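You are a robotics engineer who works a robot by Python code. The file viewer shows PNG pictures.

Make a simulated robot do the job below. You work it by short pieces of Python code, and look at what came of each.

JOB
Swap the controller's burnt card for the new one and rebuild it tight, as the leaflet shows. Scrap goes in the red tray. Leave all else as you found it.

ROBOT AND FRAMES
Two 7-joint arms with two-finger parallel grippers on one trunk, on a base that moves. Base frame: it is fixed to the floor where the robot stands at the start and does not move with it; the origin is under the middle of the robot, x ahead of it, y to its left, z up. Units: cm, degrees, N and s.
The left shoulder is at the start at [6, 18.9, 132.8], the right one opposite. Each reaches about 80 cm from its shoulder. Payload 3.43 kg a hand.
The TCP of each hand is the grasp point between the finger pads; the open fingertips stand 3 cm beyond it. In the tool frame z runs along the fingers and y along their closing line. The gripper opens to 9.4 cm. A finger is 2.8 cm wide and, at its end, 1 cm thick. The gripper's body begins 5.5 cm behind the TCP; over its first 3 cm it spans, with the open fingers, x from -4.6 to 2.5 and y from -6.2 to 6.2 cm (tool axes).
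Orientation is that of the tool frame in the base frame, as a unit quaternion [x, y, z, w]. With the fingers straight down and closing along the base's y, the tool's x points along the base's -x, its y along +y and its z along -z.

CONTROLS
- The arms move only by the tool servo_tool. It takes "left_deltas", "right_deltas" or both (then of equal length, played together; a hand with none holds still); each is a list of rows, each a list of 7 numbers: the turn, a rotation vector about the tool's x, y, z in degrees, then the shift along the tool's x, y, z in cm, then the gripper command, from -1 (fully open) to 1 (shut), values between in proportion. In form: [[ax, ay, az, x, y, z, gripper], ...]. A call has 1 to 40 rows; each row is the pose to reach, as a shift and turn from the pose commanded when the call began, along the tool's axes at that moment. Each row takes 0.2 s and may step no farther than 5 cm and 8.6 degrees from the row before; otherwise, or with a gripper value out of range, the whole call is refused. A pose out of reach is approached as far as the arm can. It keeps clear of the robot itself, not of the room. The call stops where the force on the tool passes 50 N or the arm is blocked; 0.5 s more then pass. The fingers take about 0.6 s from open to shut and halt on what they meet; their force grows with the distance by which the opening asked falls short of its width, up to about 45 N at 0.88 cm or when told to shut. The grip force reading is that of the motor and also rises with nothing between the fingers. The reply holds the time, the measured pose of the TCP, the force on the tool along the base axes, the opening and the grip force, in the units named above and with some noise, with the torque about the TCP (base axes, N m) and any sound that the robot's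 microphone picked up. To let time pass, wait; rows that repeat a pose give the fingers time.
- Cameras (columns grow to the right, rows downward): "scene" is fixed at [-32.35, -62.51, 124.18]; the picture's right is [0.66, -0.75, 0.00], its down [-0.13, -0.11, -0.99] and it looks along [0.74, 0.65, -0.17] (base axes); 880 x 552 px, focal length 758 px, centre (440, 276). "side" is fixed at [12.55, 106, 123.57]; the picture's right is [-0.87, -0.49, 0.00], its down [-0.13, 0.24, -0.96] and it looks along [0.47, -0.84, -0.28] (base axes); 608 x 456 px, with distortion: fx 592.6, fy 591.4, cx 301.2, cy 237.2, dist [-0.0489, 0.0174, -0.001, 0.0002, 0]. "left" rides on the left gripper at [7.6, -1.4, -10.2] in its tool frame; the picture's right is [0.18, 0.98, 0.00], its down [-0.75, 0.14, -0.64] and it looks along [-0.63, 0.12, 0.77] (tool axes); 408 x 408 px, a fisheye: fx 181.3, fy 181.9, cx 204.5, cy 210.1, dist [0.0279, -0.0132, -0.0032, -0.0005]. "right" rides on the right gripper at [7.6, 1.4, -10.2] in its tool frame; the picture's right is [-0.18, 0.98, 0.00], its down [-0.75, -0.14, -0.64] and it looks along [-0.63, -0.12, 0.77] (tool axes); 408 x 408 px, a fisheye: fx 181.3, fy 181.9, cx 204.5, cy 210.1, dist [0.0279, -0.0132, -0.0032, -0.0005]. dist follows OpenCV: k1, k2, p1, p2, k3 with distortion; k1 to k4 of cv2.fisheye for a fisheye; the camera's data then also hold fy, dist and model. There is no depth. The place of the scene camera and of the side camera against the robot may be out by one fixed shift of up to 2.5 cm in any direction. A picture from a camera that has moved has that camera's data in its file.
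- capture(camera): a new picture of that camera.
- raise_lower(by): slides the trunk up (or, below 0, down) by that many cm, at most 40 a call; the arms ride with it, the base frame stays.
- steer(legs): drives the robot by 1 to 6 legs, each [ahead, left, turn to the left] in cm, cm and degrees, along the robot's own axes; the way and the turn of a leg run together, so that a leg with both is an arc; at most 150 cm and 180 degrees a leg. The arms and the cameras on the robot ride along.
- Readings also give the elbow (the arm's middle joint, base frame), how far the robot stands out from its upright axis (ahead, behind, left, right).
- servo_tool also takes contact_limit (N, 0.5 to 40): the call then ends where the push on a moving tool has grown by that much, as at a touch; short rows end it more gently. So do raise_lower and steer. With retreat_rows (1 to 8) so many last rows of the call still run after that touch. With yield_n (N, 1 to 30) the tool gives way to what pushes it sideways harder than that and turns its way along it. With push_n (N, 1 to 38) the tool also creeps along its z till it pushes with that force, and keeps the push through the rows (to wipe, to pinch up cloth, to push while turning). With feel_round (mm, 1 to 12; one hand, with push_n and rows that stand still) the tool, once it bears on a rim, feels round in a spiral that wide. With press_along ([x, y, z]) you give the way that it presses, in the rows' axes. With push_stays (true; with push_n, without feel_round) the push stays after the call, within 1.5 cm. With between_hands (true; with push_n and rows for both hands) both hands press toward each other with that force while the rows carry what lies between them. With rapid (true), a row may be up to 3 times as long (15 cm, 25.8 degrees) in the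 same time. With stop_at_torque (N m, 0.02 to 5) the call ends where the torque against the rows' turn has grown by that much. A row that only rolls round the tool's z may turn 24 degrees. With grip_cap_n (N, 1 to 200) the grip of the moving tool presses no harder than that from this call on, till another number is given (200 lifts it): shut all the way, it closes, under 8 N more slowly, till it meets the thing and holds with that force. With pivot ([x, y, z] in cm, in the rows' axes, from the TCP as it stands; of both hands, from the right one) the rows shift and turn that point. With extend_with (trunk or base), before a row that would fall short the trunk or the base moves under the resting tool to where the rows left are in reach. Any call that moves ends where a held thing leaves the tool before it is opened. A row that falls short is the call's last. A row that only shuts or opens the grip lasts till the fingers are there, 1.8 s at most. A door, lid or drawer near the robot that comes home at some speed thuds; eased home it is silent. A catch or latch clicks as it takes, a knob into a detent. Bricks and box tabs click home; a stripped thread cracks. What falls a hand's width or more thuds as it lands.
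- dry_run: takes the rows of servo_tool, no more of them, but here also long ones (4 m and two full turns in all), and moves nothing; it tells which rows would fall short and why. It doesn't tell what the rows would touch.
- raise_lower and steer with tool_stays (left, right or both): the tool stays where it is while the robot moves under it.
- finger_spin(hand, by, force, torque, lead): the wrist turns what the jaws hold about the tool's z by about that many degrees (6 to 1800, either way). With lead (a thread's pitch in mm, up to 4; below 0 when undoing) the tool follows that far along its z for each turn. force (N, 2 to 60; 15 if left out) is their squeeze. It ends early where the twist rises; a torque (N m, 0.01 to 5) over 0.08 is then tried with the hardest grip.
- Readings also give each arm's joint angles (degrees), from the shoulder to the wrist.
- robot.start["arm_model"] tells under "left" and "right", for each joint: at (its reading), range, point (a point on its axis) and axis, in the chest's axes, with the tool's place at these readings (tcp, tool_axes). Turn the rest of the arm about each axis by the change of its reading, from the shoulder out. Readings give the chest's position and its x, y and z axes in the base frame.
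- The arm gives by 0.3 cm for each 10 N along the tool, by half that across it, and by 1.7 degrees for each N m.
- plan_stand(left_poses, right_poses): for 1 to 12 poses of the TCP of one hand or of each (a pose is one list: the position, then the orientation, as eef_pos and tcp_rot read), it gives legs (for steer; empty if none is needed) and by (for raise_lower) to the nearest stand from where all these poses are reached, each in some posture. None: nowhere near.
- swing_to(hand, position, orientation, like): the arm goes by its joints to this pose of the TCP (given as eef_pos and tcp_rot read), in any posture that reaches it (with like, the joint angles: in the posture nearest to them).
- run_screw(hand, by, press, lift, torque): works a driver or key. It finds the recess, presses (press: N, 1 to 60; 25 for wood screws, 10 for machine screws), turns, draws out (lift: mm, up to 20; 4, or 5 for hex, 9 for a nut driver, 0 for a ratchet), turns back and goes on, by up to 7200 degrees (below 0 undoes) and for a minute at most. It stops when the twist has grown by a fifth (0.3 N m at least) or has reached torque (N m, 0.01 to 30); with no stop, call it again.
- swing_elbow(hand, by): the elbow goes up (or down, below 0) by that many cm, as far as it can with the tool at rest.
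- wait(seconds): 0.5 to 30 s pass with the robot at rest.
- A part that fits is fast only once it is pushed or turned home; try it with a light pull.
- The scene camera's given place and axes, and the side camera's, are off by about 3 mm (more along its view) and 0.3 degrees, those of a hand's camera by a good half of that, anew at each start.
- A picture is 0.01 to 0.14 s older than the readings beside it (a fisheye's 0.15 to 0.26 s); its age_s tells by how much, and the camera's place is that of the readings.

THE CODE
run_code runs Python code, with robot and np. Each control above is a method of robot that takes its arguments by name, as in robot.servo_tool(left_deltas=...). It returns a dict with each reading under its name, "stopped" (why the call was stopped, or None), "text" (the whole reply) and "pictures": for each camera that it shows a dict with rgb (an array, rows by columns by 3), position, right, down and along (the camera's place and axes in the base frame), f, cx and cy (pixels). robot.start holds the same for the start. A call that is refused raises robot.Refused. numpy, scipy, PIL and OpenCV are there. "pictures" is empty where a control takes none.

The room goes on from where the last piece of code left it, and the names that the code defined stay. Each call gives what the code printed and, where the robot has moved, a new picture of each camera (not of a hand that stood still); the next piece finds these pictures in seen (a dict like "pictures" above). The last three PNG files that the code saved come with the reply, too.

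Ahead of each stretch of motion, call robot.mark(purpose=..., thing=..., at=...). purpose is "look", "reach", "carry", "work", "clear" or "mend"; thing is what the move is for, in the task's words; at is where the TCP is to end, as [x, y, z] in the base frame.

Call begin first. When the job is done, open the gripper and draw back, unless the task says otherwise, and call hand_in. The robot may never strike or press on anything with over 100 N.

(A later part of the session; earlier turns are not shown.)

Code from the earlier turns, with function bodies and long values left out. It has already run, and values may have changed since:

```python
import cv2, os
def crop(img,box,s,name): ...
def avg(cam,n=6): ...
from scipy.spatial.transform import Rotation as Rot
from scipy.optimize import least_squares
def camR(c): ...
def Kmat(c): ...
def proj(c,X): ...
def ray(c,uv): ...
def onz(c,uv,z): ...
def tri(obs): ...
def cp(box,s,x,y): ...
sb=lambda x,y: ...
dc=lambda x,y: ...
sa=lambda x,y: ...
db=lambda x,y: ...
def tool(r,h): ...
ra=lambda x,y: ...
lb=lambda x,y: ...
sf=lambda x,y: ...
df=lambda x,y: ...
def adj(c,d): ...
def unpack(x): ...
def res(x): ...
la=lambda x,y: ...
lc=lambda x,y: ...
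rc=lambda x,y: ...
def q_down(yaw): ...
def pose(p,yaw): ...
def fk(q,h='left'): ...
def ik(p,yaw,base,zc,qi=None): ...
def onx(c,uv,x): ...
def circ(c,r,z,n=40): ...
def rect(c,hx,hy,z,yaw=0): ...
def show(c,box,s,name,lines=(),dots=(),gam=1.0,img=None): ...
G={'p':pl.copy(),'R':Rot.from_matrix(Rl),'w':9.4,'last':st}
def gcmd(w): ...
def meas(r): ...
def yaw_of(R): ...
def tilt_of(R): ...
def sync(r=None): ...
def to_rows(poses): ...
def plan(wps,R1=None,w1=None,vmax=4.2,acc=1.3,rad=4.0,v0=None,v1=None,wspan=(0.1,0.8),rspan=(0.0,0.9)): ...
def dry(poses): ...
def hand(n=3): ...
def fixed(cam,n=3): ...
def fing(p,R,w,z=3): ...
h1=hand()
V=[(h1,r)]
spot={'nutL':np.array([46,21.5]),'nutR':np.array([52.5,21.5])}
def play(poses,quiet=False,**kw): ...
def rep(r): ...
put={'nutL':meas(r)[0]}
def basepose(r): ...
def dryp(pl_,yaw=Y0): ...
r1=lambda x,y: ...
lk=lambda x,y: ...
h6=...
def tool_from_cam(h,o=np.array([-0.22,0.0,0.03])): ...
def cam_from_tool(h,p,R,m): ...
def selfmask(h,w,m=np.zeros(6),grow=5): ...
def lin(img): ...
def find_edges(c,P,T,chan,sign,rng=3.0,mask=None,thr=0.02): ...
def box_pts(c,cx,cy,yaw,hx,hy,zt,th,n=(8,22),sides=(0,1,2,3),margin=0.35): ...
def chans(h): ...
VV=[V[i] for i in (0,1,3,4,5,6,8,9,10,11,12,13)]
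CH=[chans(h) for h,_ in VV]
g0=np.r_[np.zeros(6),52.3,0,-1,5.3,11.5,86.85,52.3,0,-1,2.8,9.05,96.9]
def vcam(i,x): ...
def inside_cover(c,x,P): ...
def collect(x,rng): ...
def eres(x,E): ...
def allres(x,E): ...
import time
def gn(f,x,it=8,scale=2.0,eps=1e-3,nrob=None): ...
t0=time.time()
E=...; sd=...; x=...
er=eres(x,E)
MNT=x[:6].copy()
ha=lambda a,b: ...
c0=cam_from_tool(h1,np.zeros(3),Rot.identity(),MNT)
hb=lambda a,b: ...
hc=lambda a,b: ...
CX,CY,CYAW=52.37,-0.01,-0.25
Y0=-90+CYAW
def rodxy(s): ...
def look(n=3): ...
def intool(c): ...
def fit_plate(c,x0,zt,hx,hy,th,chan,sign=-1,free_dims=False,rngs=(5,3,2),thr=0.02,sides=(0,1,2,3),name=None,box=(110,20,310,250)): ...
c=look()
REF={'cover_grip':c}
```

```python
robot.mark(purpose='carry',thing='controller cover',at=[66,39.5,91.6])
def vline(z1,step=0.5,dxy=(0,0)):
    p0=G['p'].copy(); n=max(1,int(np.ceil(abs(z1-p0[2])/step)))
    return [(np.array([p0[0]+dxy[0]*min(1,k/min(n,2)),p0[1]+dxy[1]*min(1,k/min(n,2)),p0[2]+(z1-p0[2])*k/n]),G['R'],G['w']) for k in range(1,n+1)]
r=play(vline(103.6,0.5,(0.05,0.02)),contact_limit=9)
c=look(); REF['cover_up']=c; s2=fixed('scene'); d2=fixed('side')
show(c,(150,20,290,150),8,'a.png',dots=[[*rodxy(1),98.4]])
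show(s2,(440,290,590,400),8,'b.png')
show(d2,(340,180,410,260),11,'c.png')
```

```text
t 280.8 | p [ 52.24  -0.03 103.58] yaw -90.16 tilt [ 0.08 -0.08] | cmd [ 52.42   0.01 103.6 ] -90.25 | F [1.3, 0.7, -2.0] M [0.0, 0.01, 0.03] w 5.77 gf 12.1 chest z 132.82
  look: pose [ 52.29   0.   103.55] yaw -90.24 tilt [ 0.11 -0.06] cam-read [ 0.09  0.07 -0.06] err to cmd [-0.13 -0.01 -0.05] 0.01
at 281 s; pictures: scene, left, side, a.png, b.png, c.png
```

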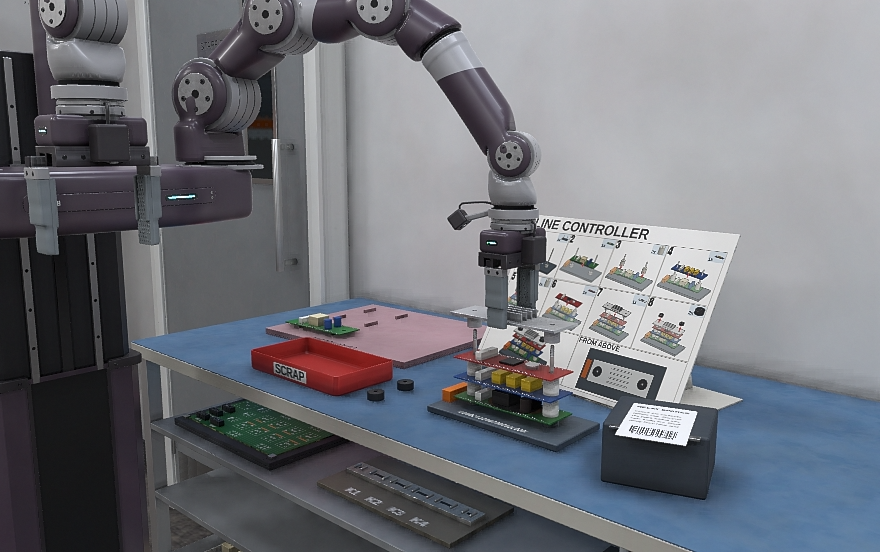

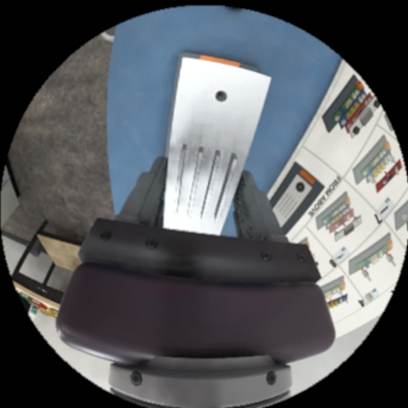

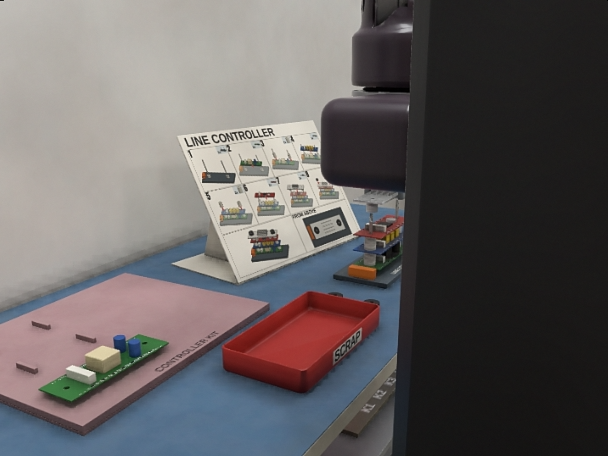

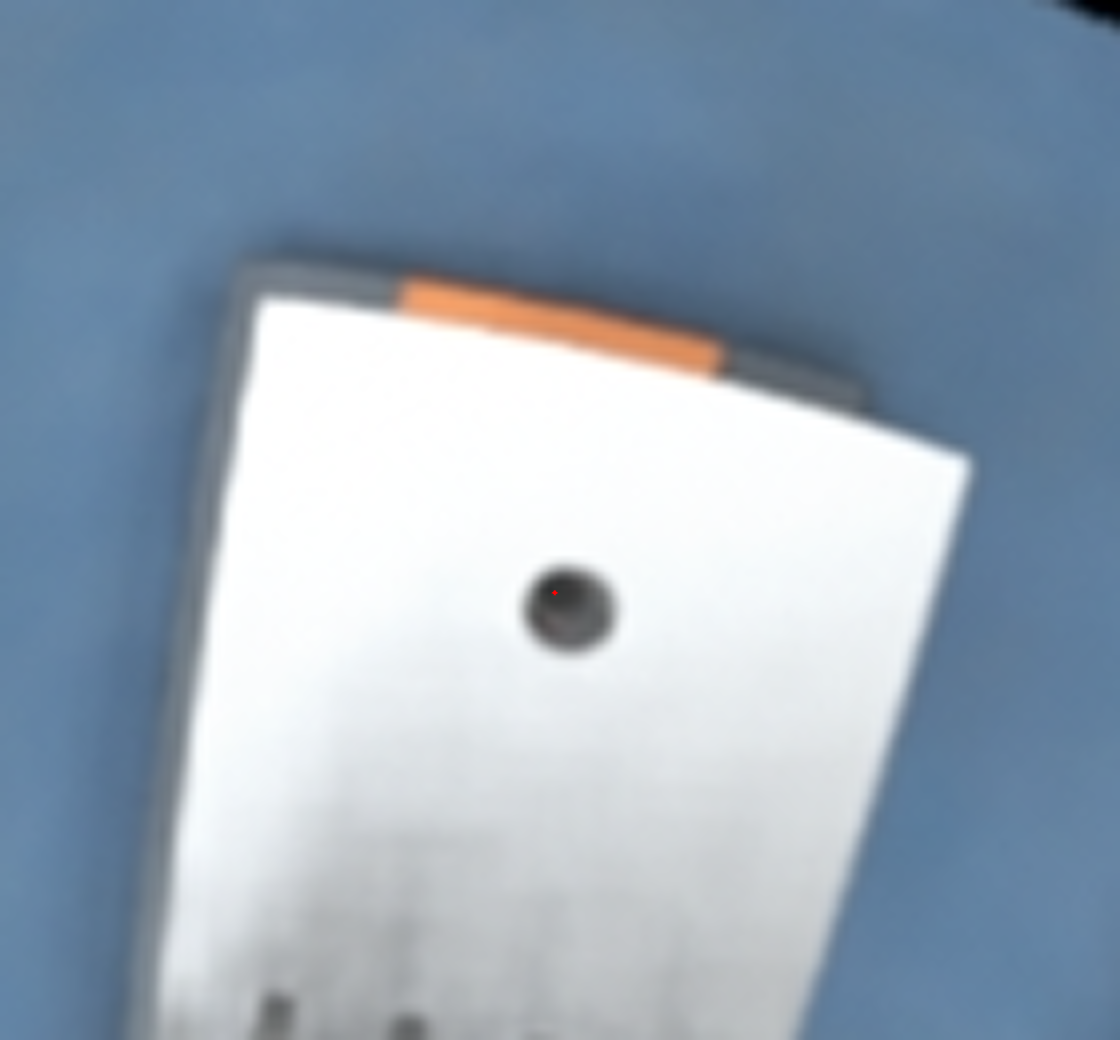

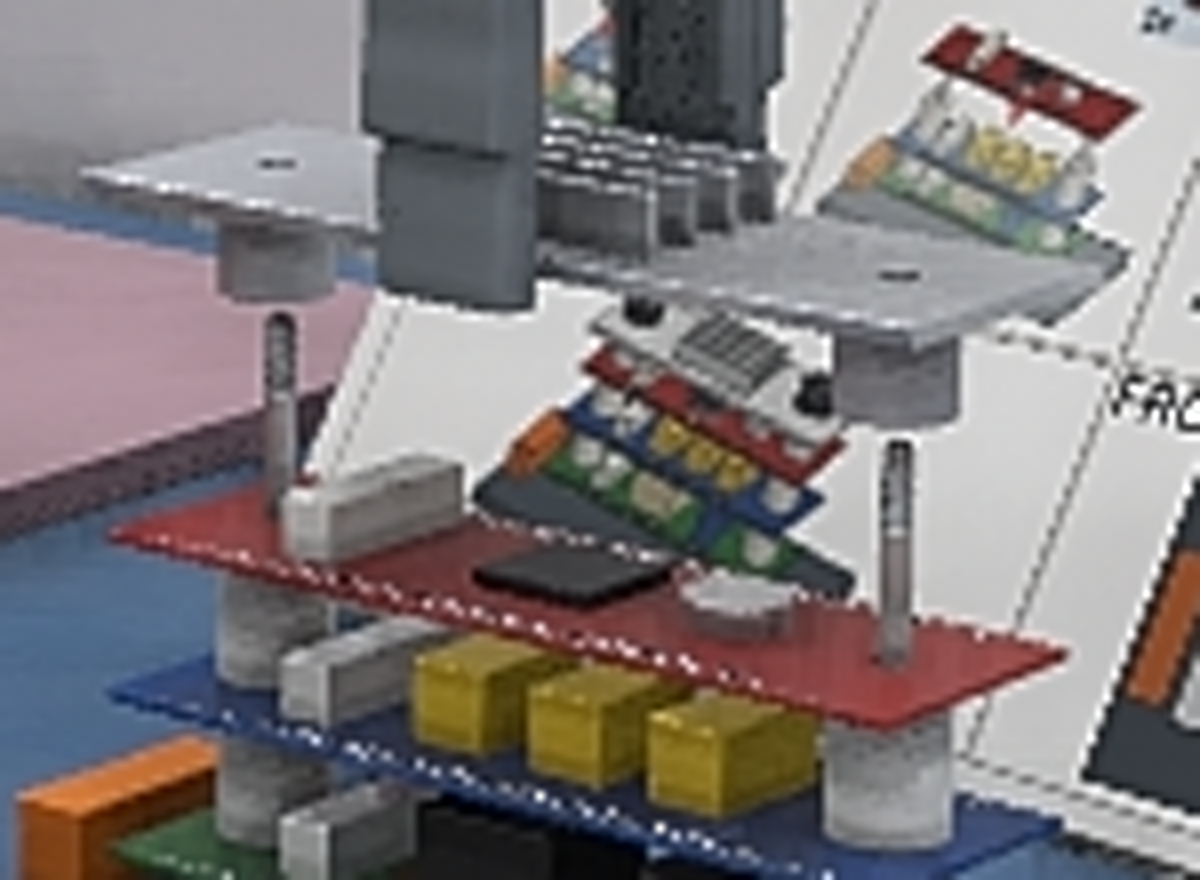

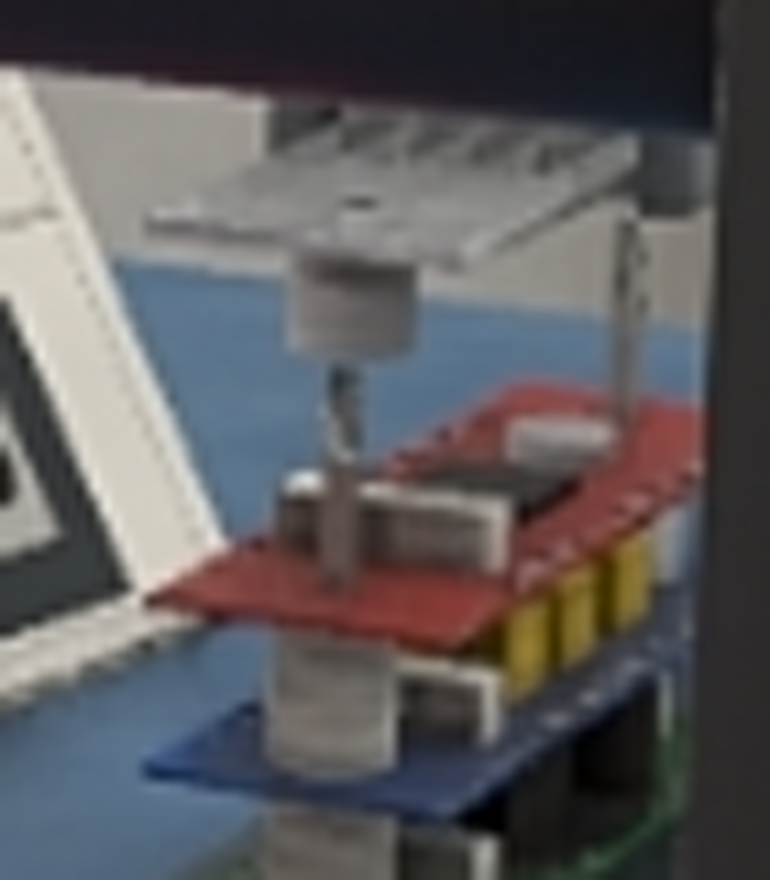

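```python
SC={'cover_up':(s2,d2)}
def setdown(z_guess,above=0.7,below=0.7,lim=2.5,step=0.2):
    p0=G['p'].copy(); n=int(np.ceil((p0[2]-(z_guess-below))/step))
    return play([(p0-[0,0,step*k],G['R'],G['w']) for k in range(1,n+1)],contact_limit=lim)
spot['cover']=np.array([66,39.5]); x,y=spot['cover']; p0=G['p'].copy()
ps=plan([[p0[0],p0[1],105.5],[60,22,105],[x,y,100],[x,y,92.3]],None,0.0,rad=[1.5,8,5],vmax=3.8,acc=1.0)
r=play(ps)
r=setdown(91.55); put['cover']=(G['p'].copy(),G['R'])
c=look(); REF['cover_down']=c; s2=fixed('scene'); d2=fixed('side')
show(d2,(130,230,300,350),7,'a.png')
```

```text
t 284.8 | p [65.86 39.64 91.82] yaw -90.16 tilt [ 0.08 -0.08] | cmd [66.  39.5 92.3] -90.25 | F [0.2, -0.6, -1.2] M [0.03, -0.02, 0.02] w 5.77 gf 12.1 chest z 132.77
t 286.1 | p [65.89 39.42 91.75] yaw -90.16 tilt [-0.08 -0.08] | cmd [66.   39.5  91.75] -90.25 | F [0.1, -0.7, 0.5] M [0.02, 0.0, 0.07] w 5.77 gf 11.9 chest z 132.77
    ["stopped in row 4 (left hand): the force on the tool changed by as much as was asked; the commanded pose now lies on the row's line, as far along as the tool got"]
  look: pose [65.91 39.46 91.78] yaw -90.23 tilt [-0.03 -0.13] cam-read [0.04 0.09 0.06] err to cmd [-0.09 -0.04  0.03] 0.02
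at 286 s; pictures: scene, left, side, a.png
```

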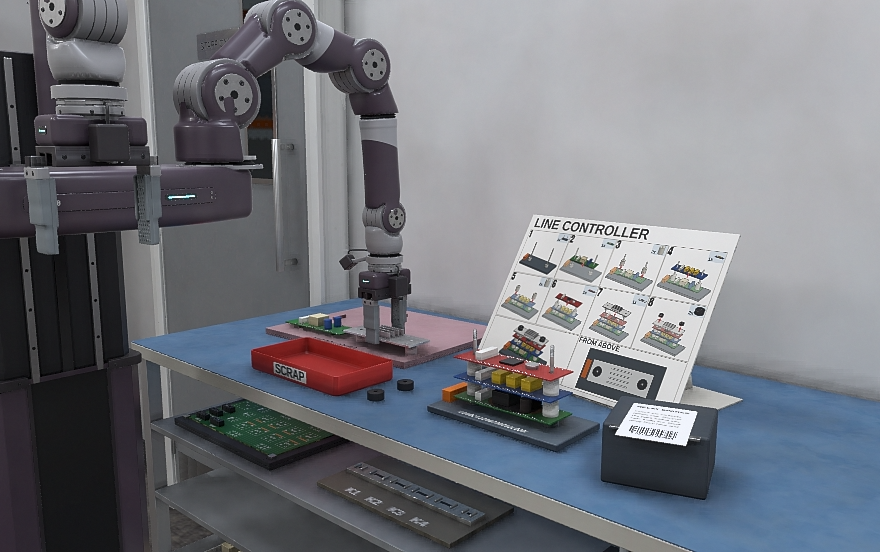

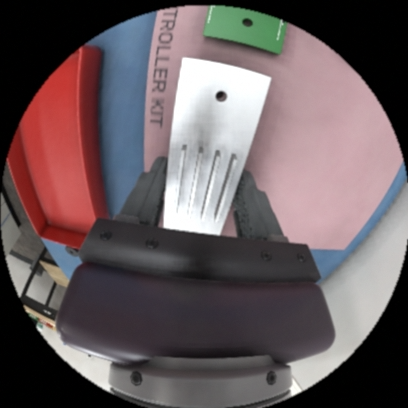

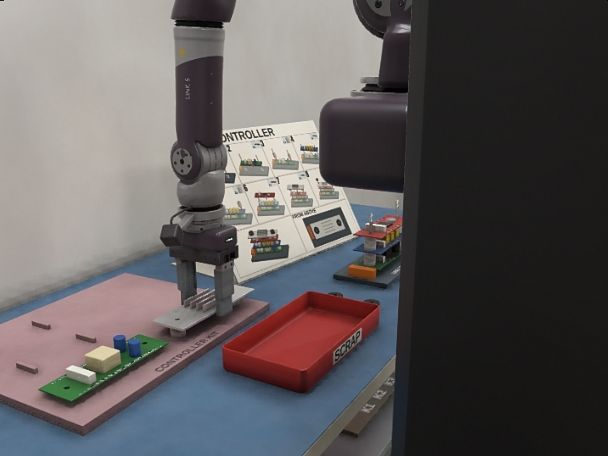

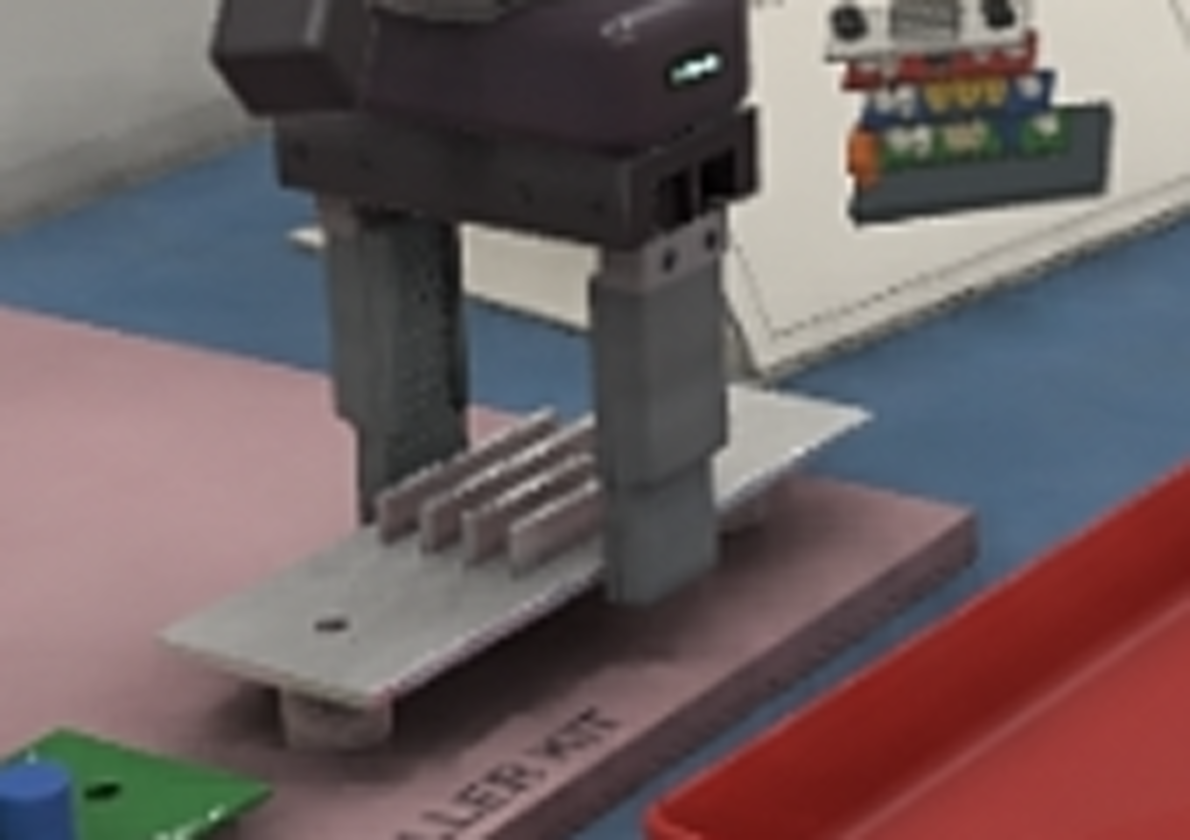

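```python
def release(w,thing,at):
    robot.mark(purpose='clear',thing=thing,at=list(map(float,at)))
    return play([(G['p'],G['R'],w)])
OFF=np.array([0.09,0.04,0.0])   # commanded minus reached, in free air
x,y=spot['cover']
release(7.2,'controller cover',[x,y,99])
robot.mark(purpose='reach',thing='red card',at=[CX,CY,96.95])
t=np.array([CX,CY,96.95])+OFF
ps=plan([[x,y,100],[58,18,105],[t[0],t[1],104.5],t],q_down(Y0),7.0,rad=[4,8,4],v1=(2.5,0.7),acc=1.1)
r=play(ps)
c=look(); REF['red_open']=c; s2=fixed('scene')
ch=chans(c)
xr=fit_plate(c,[CX,CY,CYAW],94.52,2.8,8.6,0.16,ch['red'],name='a.png')
show(s2,(440,320,590,420),8,'b.png',fing(c['tp'],c['tR'],7.0,3.07)+[rect([CX,CY],2.8,8.6,94.52,CYAW)])
```

```text
t 287.2 | p [65.81 39.4  91.68] yaw -90.16 tilt [-0.08 -0.08] | cmd [66.   39.5  91.75] -90.25 | F [-0.8, -0.8, 0.0] M [-0.01, -0.01, -0.02] w 7.16 gf 0.0 chest z 132.77
t 291.8 | p [52.18 -0.08 97.  ] yaw -90.08 tilt [ 0.24 -0.24] | cmd [52.46  0.03 96.95] -90.25 | F [-0.3, 0.5, -0.7] M [0.01, -0.01, -0.03] w 7.04 gf 0.0 chest z 132.83
  look: pose [52.23 -0.04 97.  ] yaw -90.18 tilt [ 0.32 -0.23] cam-read [ 0.1   0.07 -0.  ] err to cmd [-0.23 -0.07  0.05] 0.07
  plate [52.33 -0.08 -0.2   2.83  8.6 ] sd [0.   0.01 0.05 0.   0.  ] n 68 med res 0.20 px
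at 292 s; pictures: scene, left, side, a.png, b.png
```

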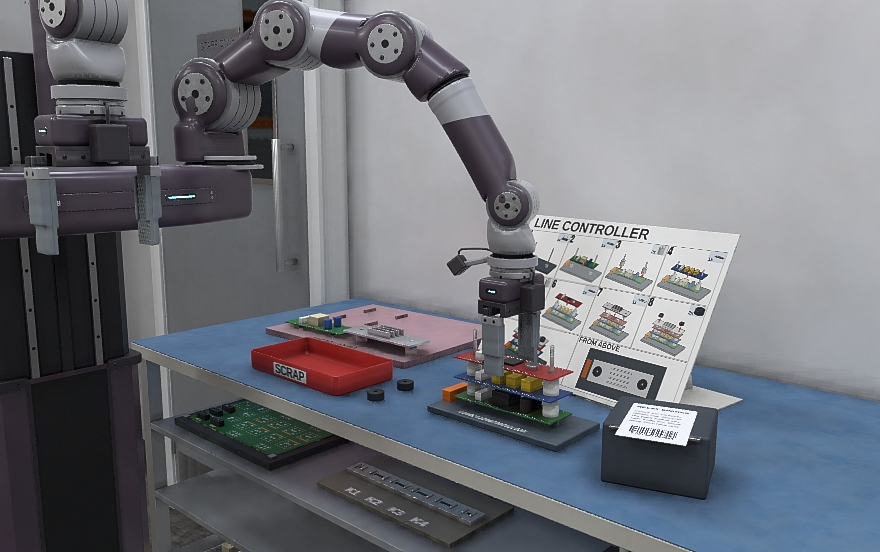

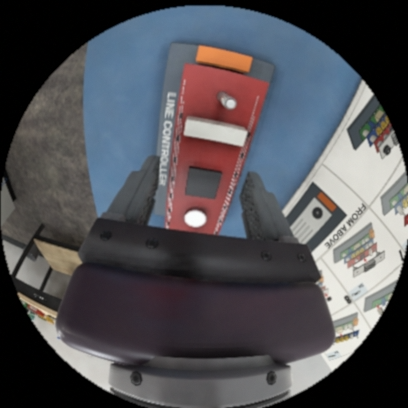

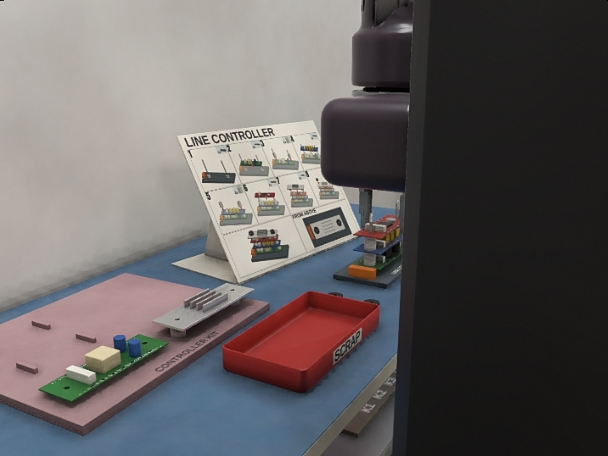

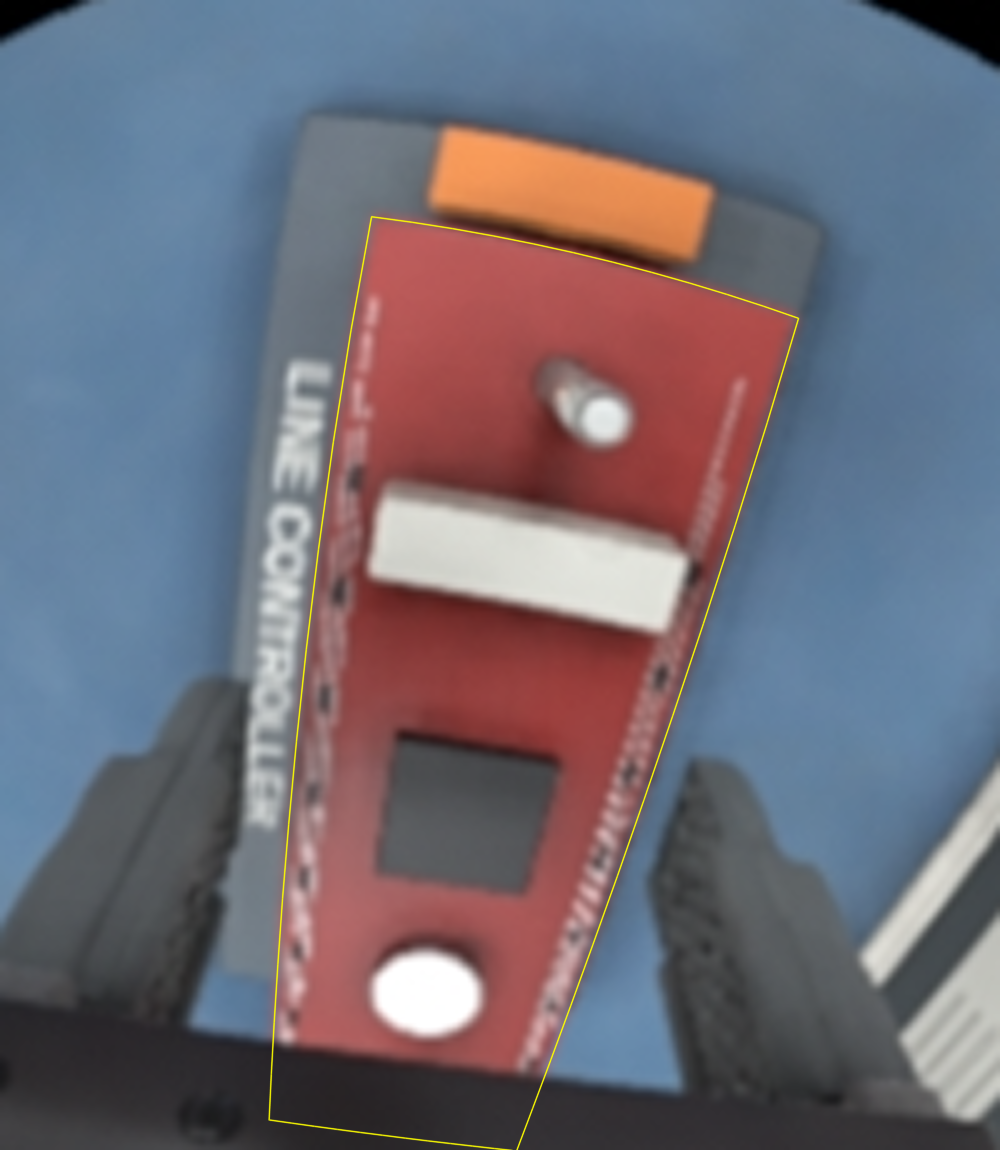

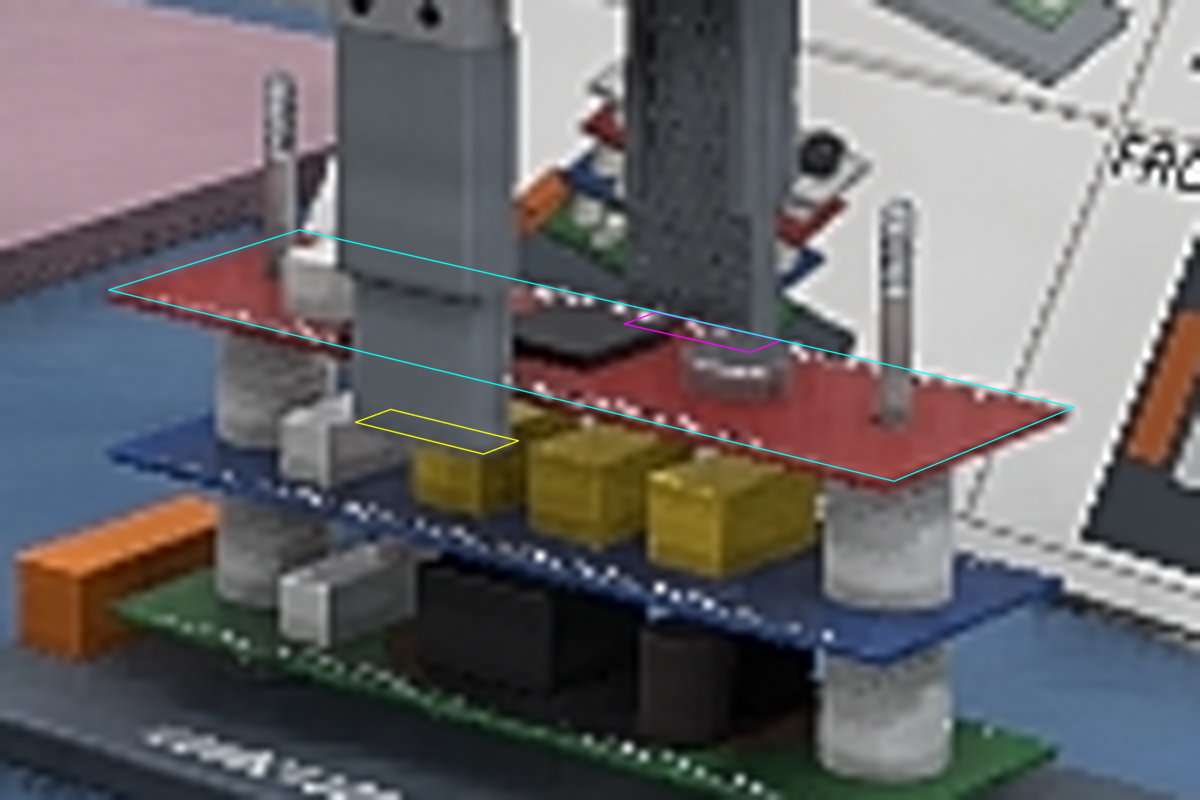

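```python
robot.mark(purpose='carry',thing='red card',at=[85.5,58.8,90.4])
r=play([(G['p']+[0.08,0,0],G['R'],0.0)],grip_cap_n=14)
c=look(); REF['red_grip']=c
r=play(vline(101.6,0.5),contact_limit=9)
c=look(); REF['red_up']=c; s2=fixed('scene'); d2=fixed('side'); SC['red_up']=(s2,d2)
dz=94.52-REF['red_grip']['tp'][2]; print('card top rel TCP',dz)
xr=fit_plate(c,[CX,CY,CYAW],c['tp'][2]+dz,2.83,8.6,0.16,chans(c)['red'])
show(c,(150,20,290,150),8,'a.png',dots=[[*rodxy(1),98.4]])
show(s2,(440,290,590,400),8,'b.png')
```

```text
t 293.9 | p [52.36  0.16 97.07] yaw -90.16 tilt [ 0.08 -0.08] | cmd [52.54  0.03 96.95] -90.25 | F [0.3, -2.6, 0.9] M [-0.01, 0.01, -0.02] w 5.57 gf 12.4 chest z 132.83
  look: pose [52.43  0.08 97.01] yaw -90.20 tilt [ 0.1 -0. ] cam-read [ 0.15 -0.15 -0.13] err to cmd [-0.11  0.05  0.06] 0.05
t 296.4 | p [ 52.29   0.1  101.56] yaw -90.16 tilt [0.08 0.08] | cmd [ 52.54   0.03 101.6 ] -90.25 | F [-0.7, 0.1, 0.6] M [-0.03, 0.0, -0.01] w 5.57 gf 11.7 chest z 132.83
  look: pose [ 52.36   0.04 101.57] yaw -90.17 tilt [0.1  0.08] cam-read [ 0.15 -0.11  0.02] err to cmd [-0.18  0.01 -0.03] 0.08
card top rel TCP -2.4862248891085414
  plate [52.38  0.02  0.01  2.81  8.6 ] sd [0.01 0.01 0.06 0.   0.  ] n 43 med res 0.11 px
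at 296 s; pictures: scene, left, side, a.png, b.png
```

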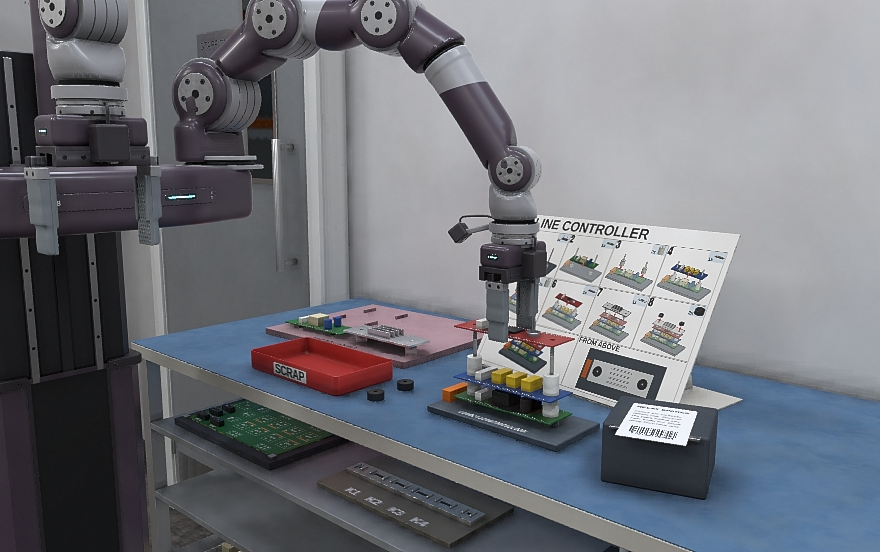

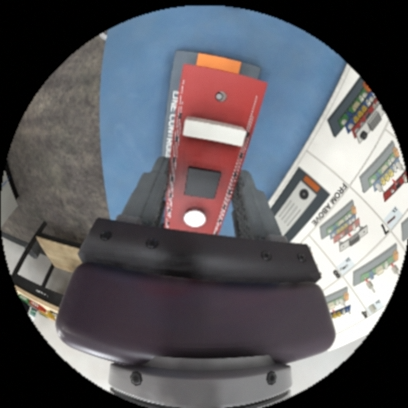

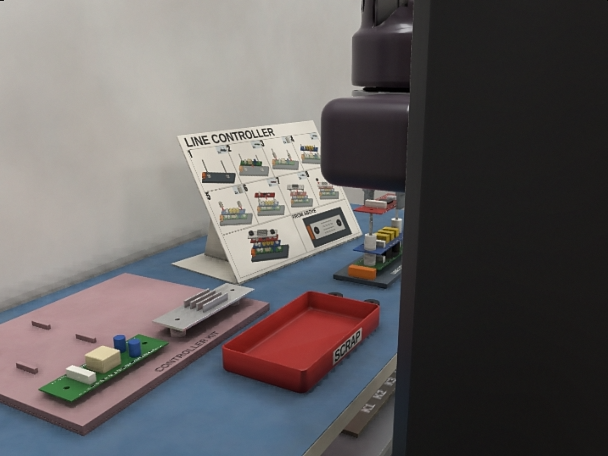

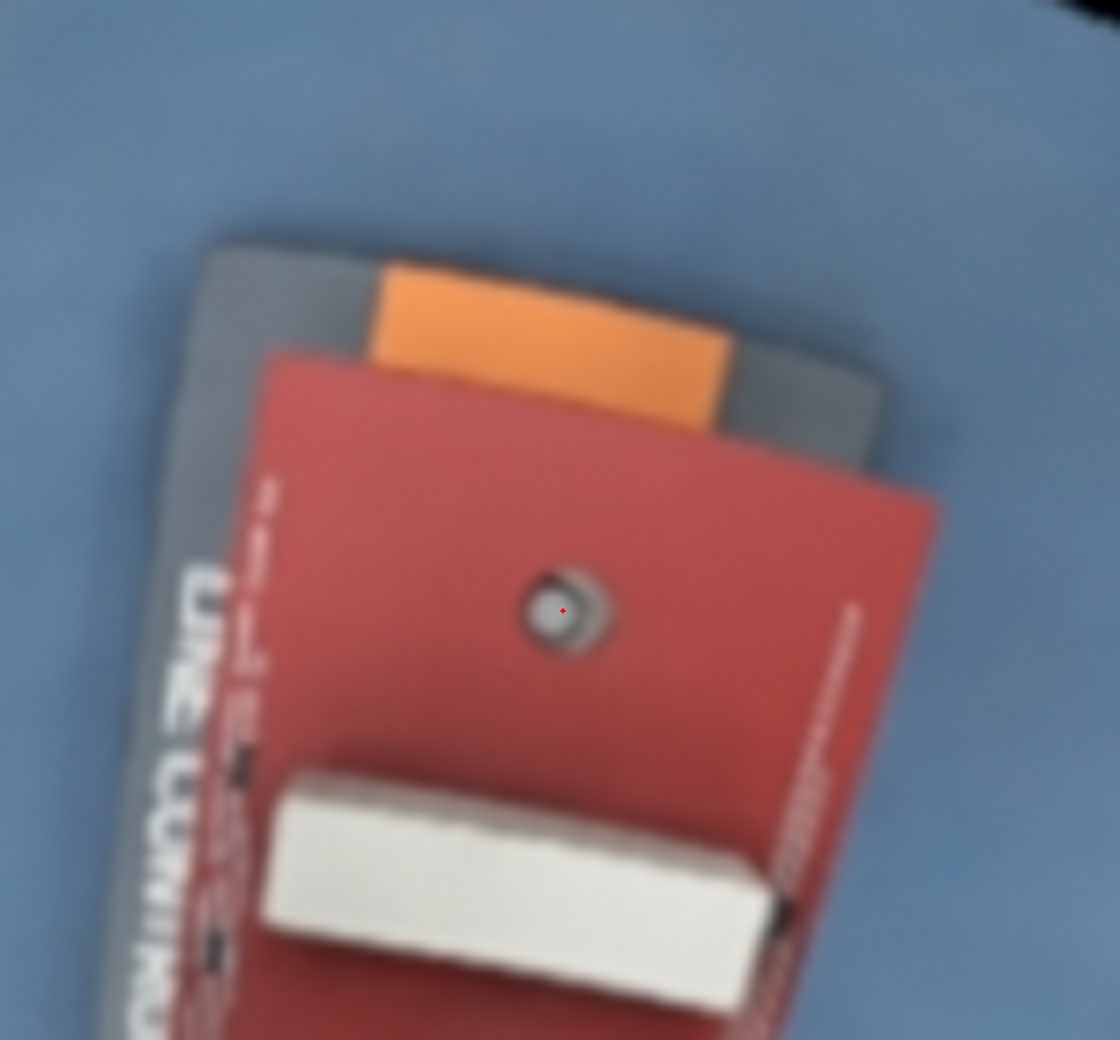

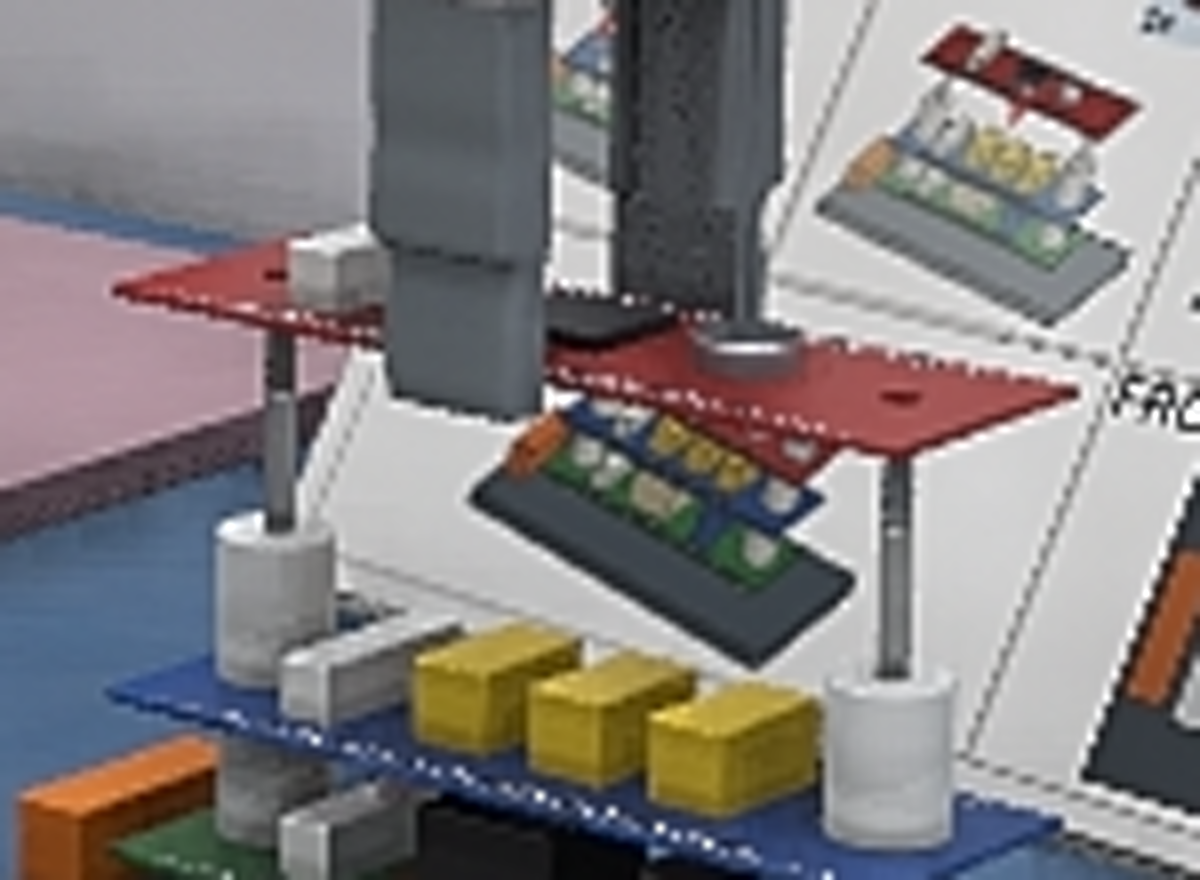

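```python
spot['red']=np.array([85.6,58.9]); x,y=spot['red']; p0=G['p'].copy()
ps=plan([[p0[0],p0[1],103.8],[60,22,103.5],[x,y,97],[x,y,91.3]],None,0.0,rad=[1.8,10,4.5],vmax=4.0,acc=1.0,v1=(2.0,0.6))
print(len(ps)); rr=dry(ps)
if 'every row' in rr['text']:
    r=play(ps)
    c=look(); d2=fixed('side')
    show(d2,(0,290,150,400),8,'a.png')
    show(c,(110,20,310,250),5,'b.png')
```

```text
25
every row is in reach
t 302.5 | p [85.52 58.86 91.31] yaw -90.32 tilt [-0.08 -0.24] | cmd [85.6 58.9 91.3] -90.25 | F [-0.3, -0.4, 0.5] M [0.01, 0.0, -0.01] w 5.57 gf 11.7 chest z 132.7
  look: pose [85.55 58.81 91.23] yaw -90.30 tilt [ 0.01 -0.24] cam-read [ 0.05 -0.1  -0.16] err to cmd [-0.05 -0.09 -0.07] -0.05
at 302 s; pictures: scene, left, side, a.png, b.png
```

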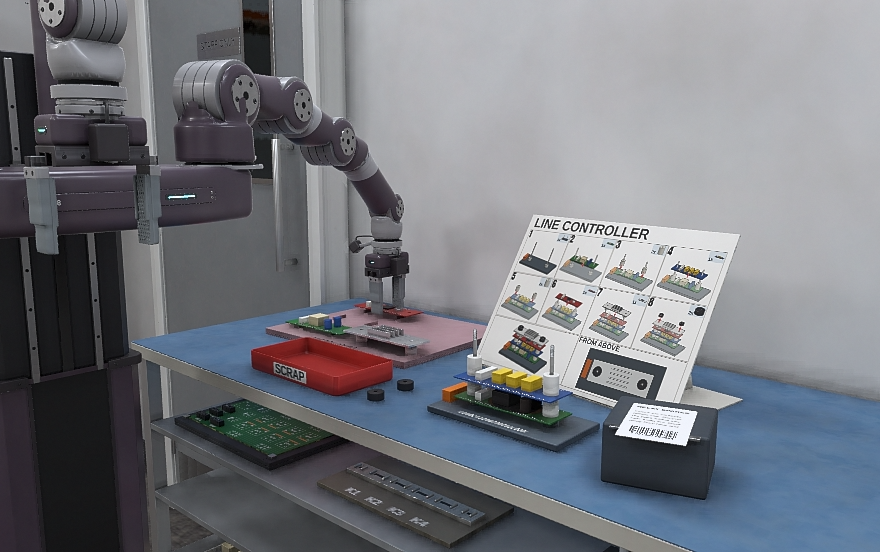

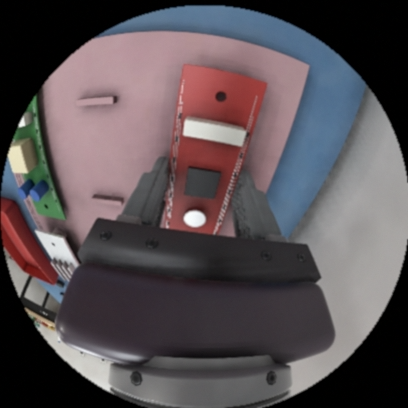

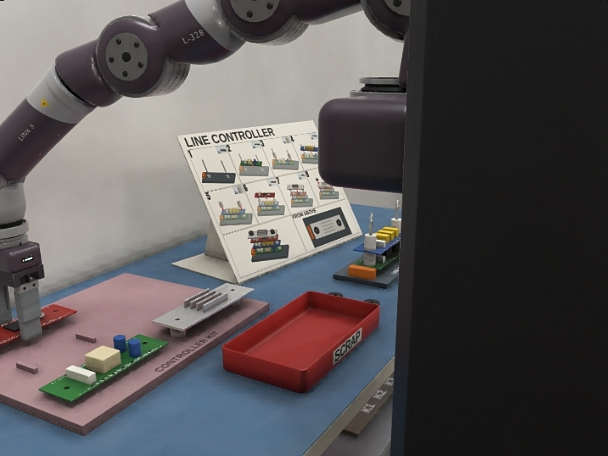

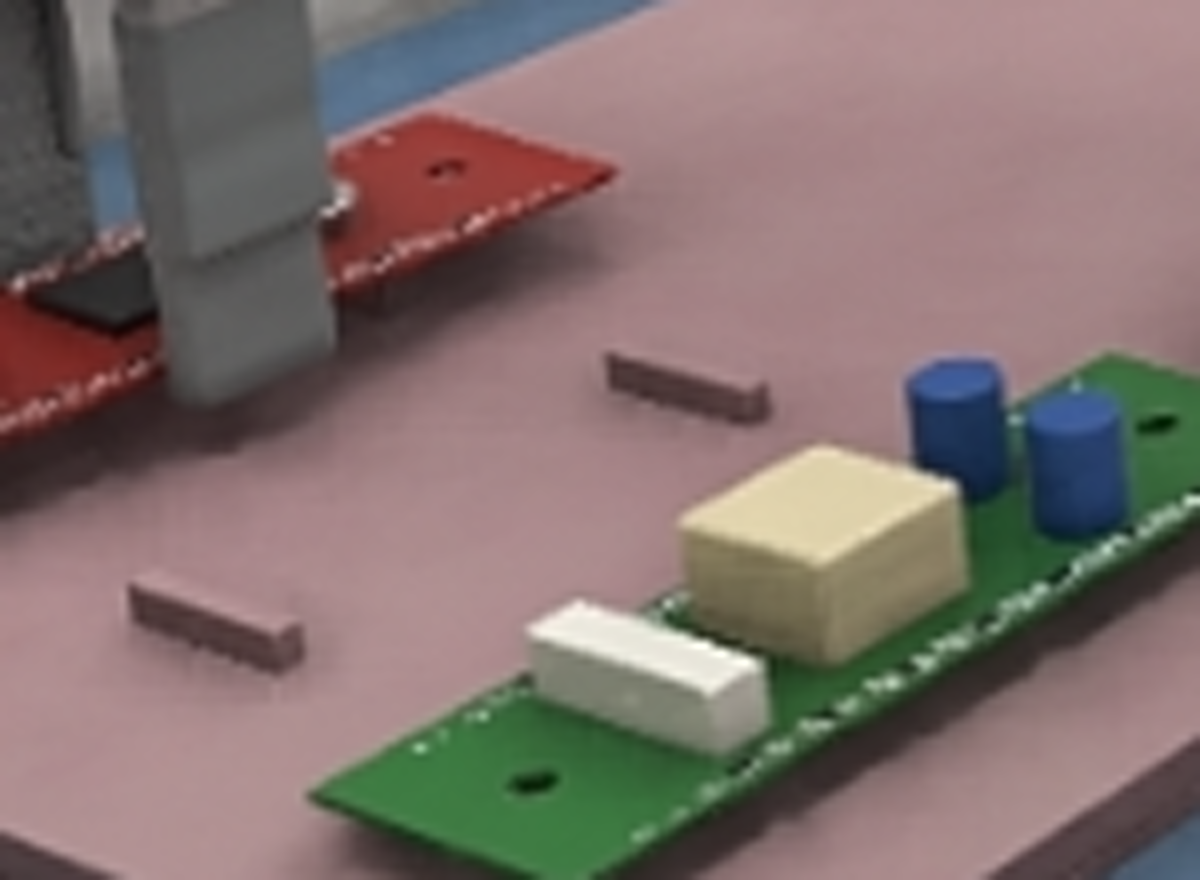

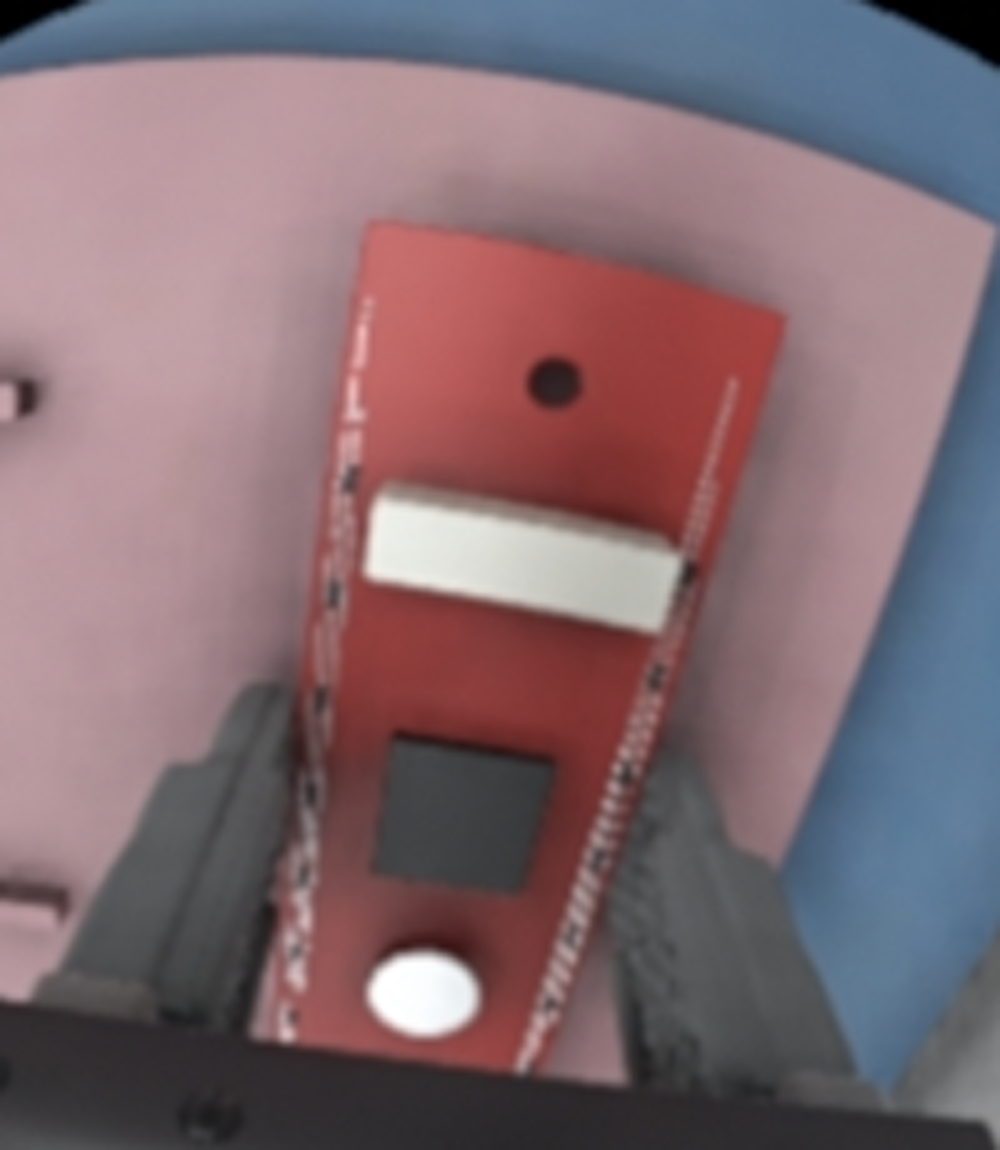

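```python
r=setdown(90.45); put['red']=(G['p'].copy(),G['R'])
if r['stopped']:
    x,y=spot['red']
    release(7.0,'red card',[x,y,96])
    c=look(); REF['red_down']=c
    OFF=np.array([0.17,0.03,0.0])
    t=np.array([*rodxy(1),96.2])+OFF
    robot.mark(purpose='reach',thing='upper left spacer',at=list(map(float,t)))
    ps=plan([[x,y,97],[60,22,104.5],[t[0],t[1],104.2],t],q_down(Y0),3.8,rad=[4,8,3.5],v1=(2.5,0.7),acc=1.1,wspan=(0.25,0.7))
    r=play(ps)
    c=look(); REF['sUL_open']=c; s2=fixed('scene')
    show(c,(140,100,280,240),8,'a.png',[circ(rodxy(1),1.1,94.36)],[[*rodxy(1),98.4]])
    show(s2,(440,320,520,400),11,'b.png',fing(c['tp'],c['tR'],3.8,3.07))
```

```text
t 304.1 | p [85.45 58.9  90.57] yaw -90.32 tilt [ 0.08 -0.08] | cmd [85.6  58.9  90.57] -90.25 | F [0.4, 0.5, 0.6] M [0.06, 0.04, 0.0] w 5.57 gf 11.3 chest z 132.44
    ["stopped in row 6 (left hand): the force on the tool changed by as much as was asked; the commanded pose now lies on the row's line, as far along as the tool got"]
t 304.8 | p [85.46 58.76 90.59] yaw -90.32 tilt [-0.08 -0.24] | cmd [85.6  58.9  90.57] -90.25 | F [-1.3, 0.2, 0.8] M [0.04, -0.02, 0.04] w 7.04 gf 0.0 chest z 132.44
  look: pose [85.52 58.85 90.6 ] yaw -90.32 tilt [ 0.03 -0.16] cam-read [0.12 0.18 0.01] err to cmd [-0.08 -0.05  0.03] -0.07
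t 311.0 | p [52.56  6.81 96.21] yaw -90.32 tilt [0.   0.16] | cmd [52.57  6.82 96.2 ] -90.25 | F [-0.1, -0.2, 0.5] M [0.02, -0.01, -0.01] w 3.9 gf 0.1 chest z 132.49
  look: pose [52.52  6.81 96.21] yaw -90.37 tilt [0.06 0.1 ] cam-read [-0.08  0.01  0.01] err to cmd [-0.05 -0.01  0.01] -0.12
at 311 s; pictures: scene, left, side, a.png, b.png
```

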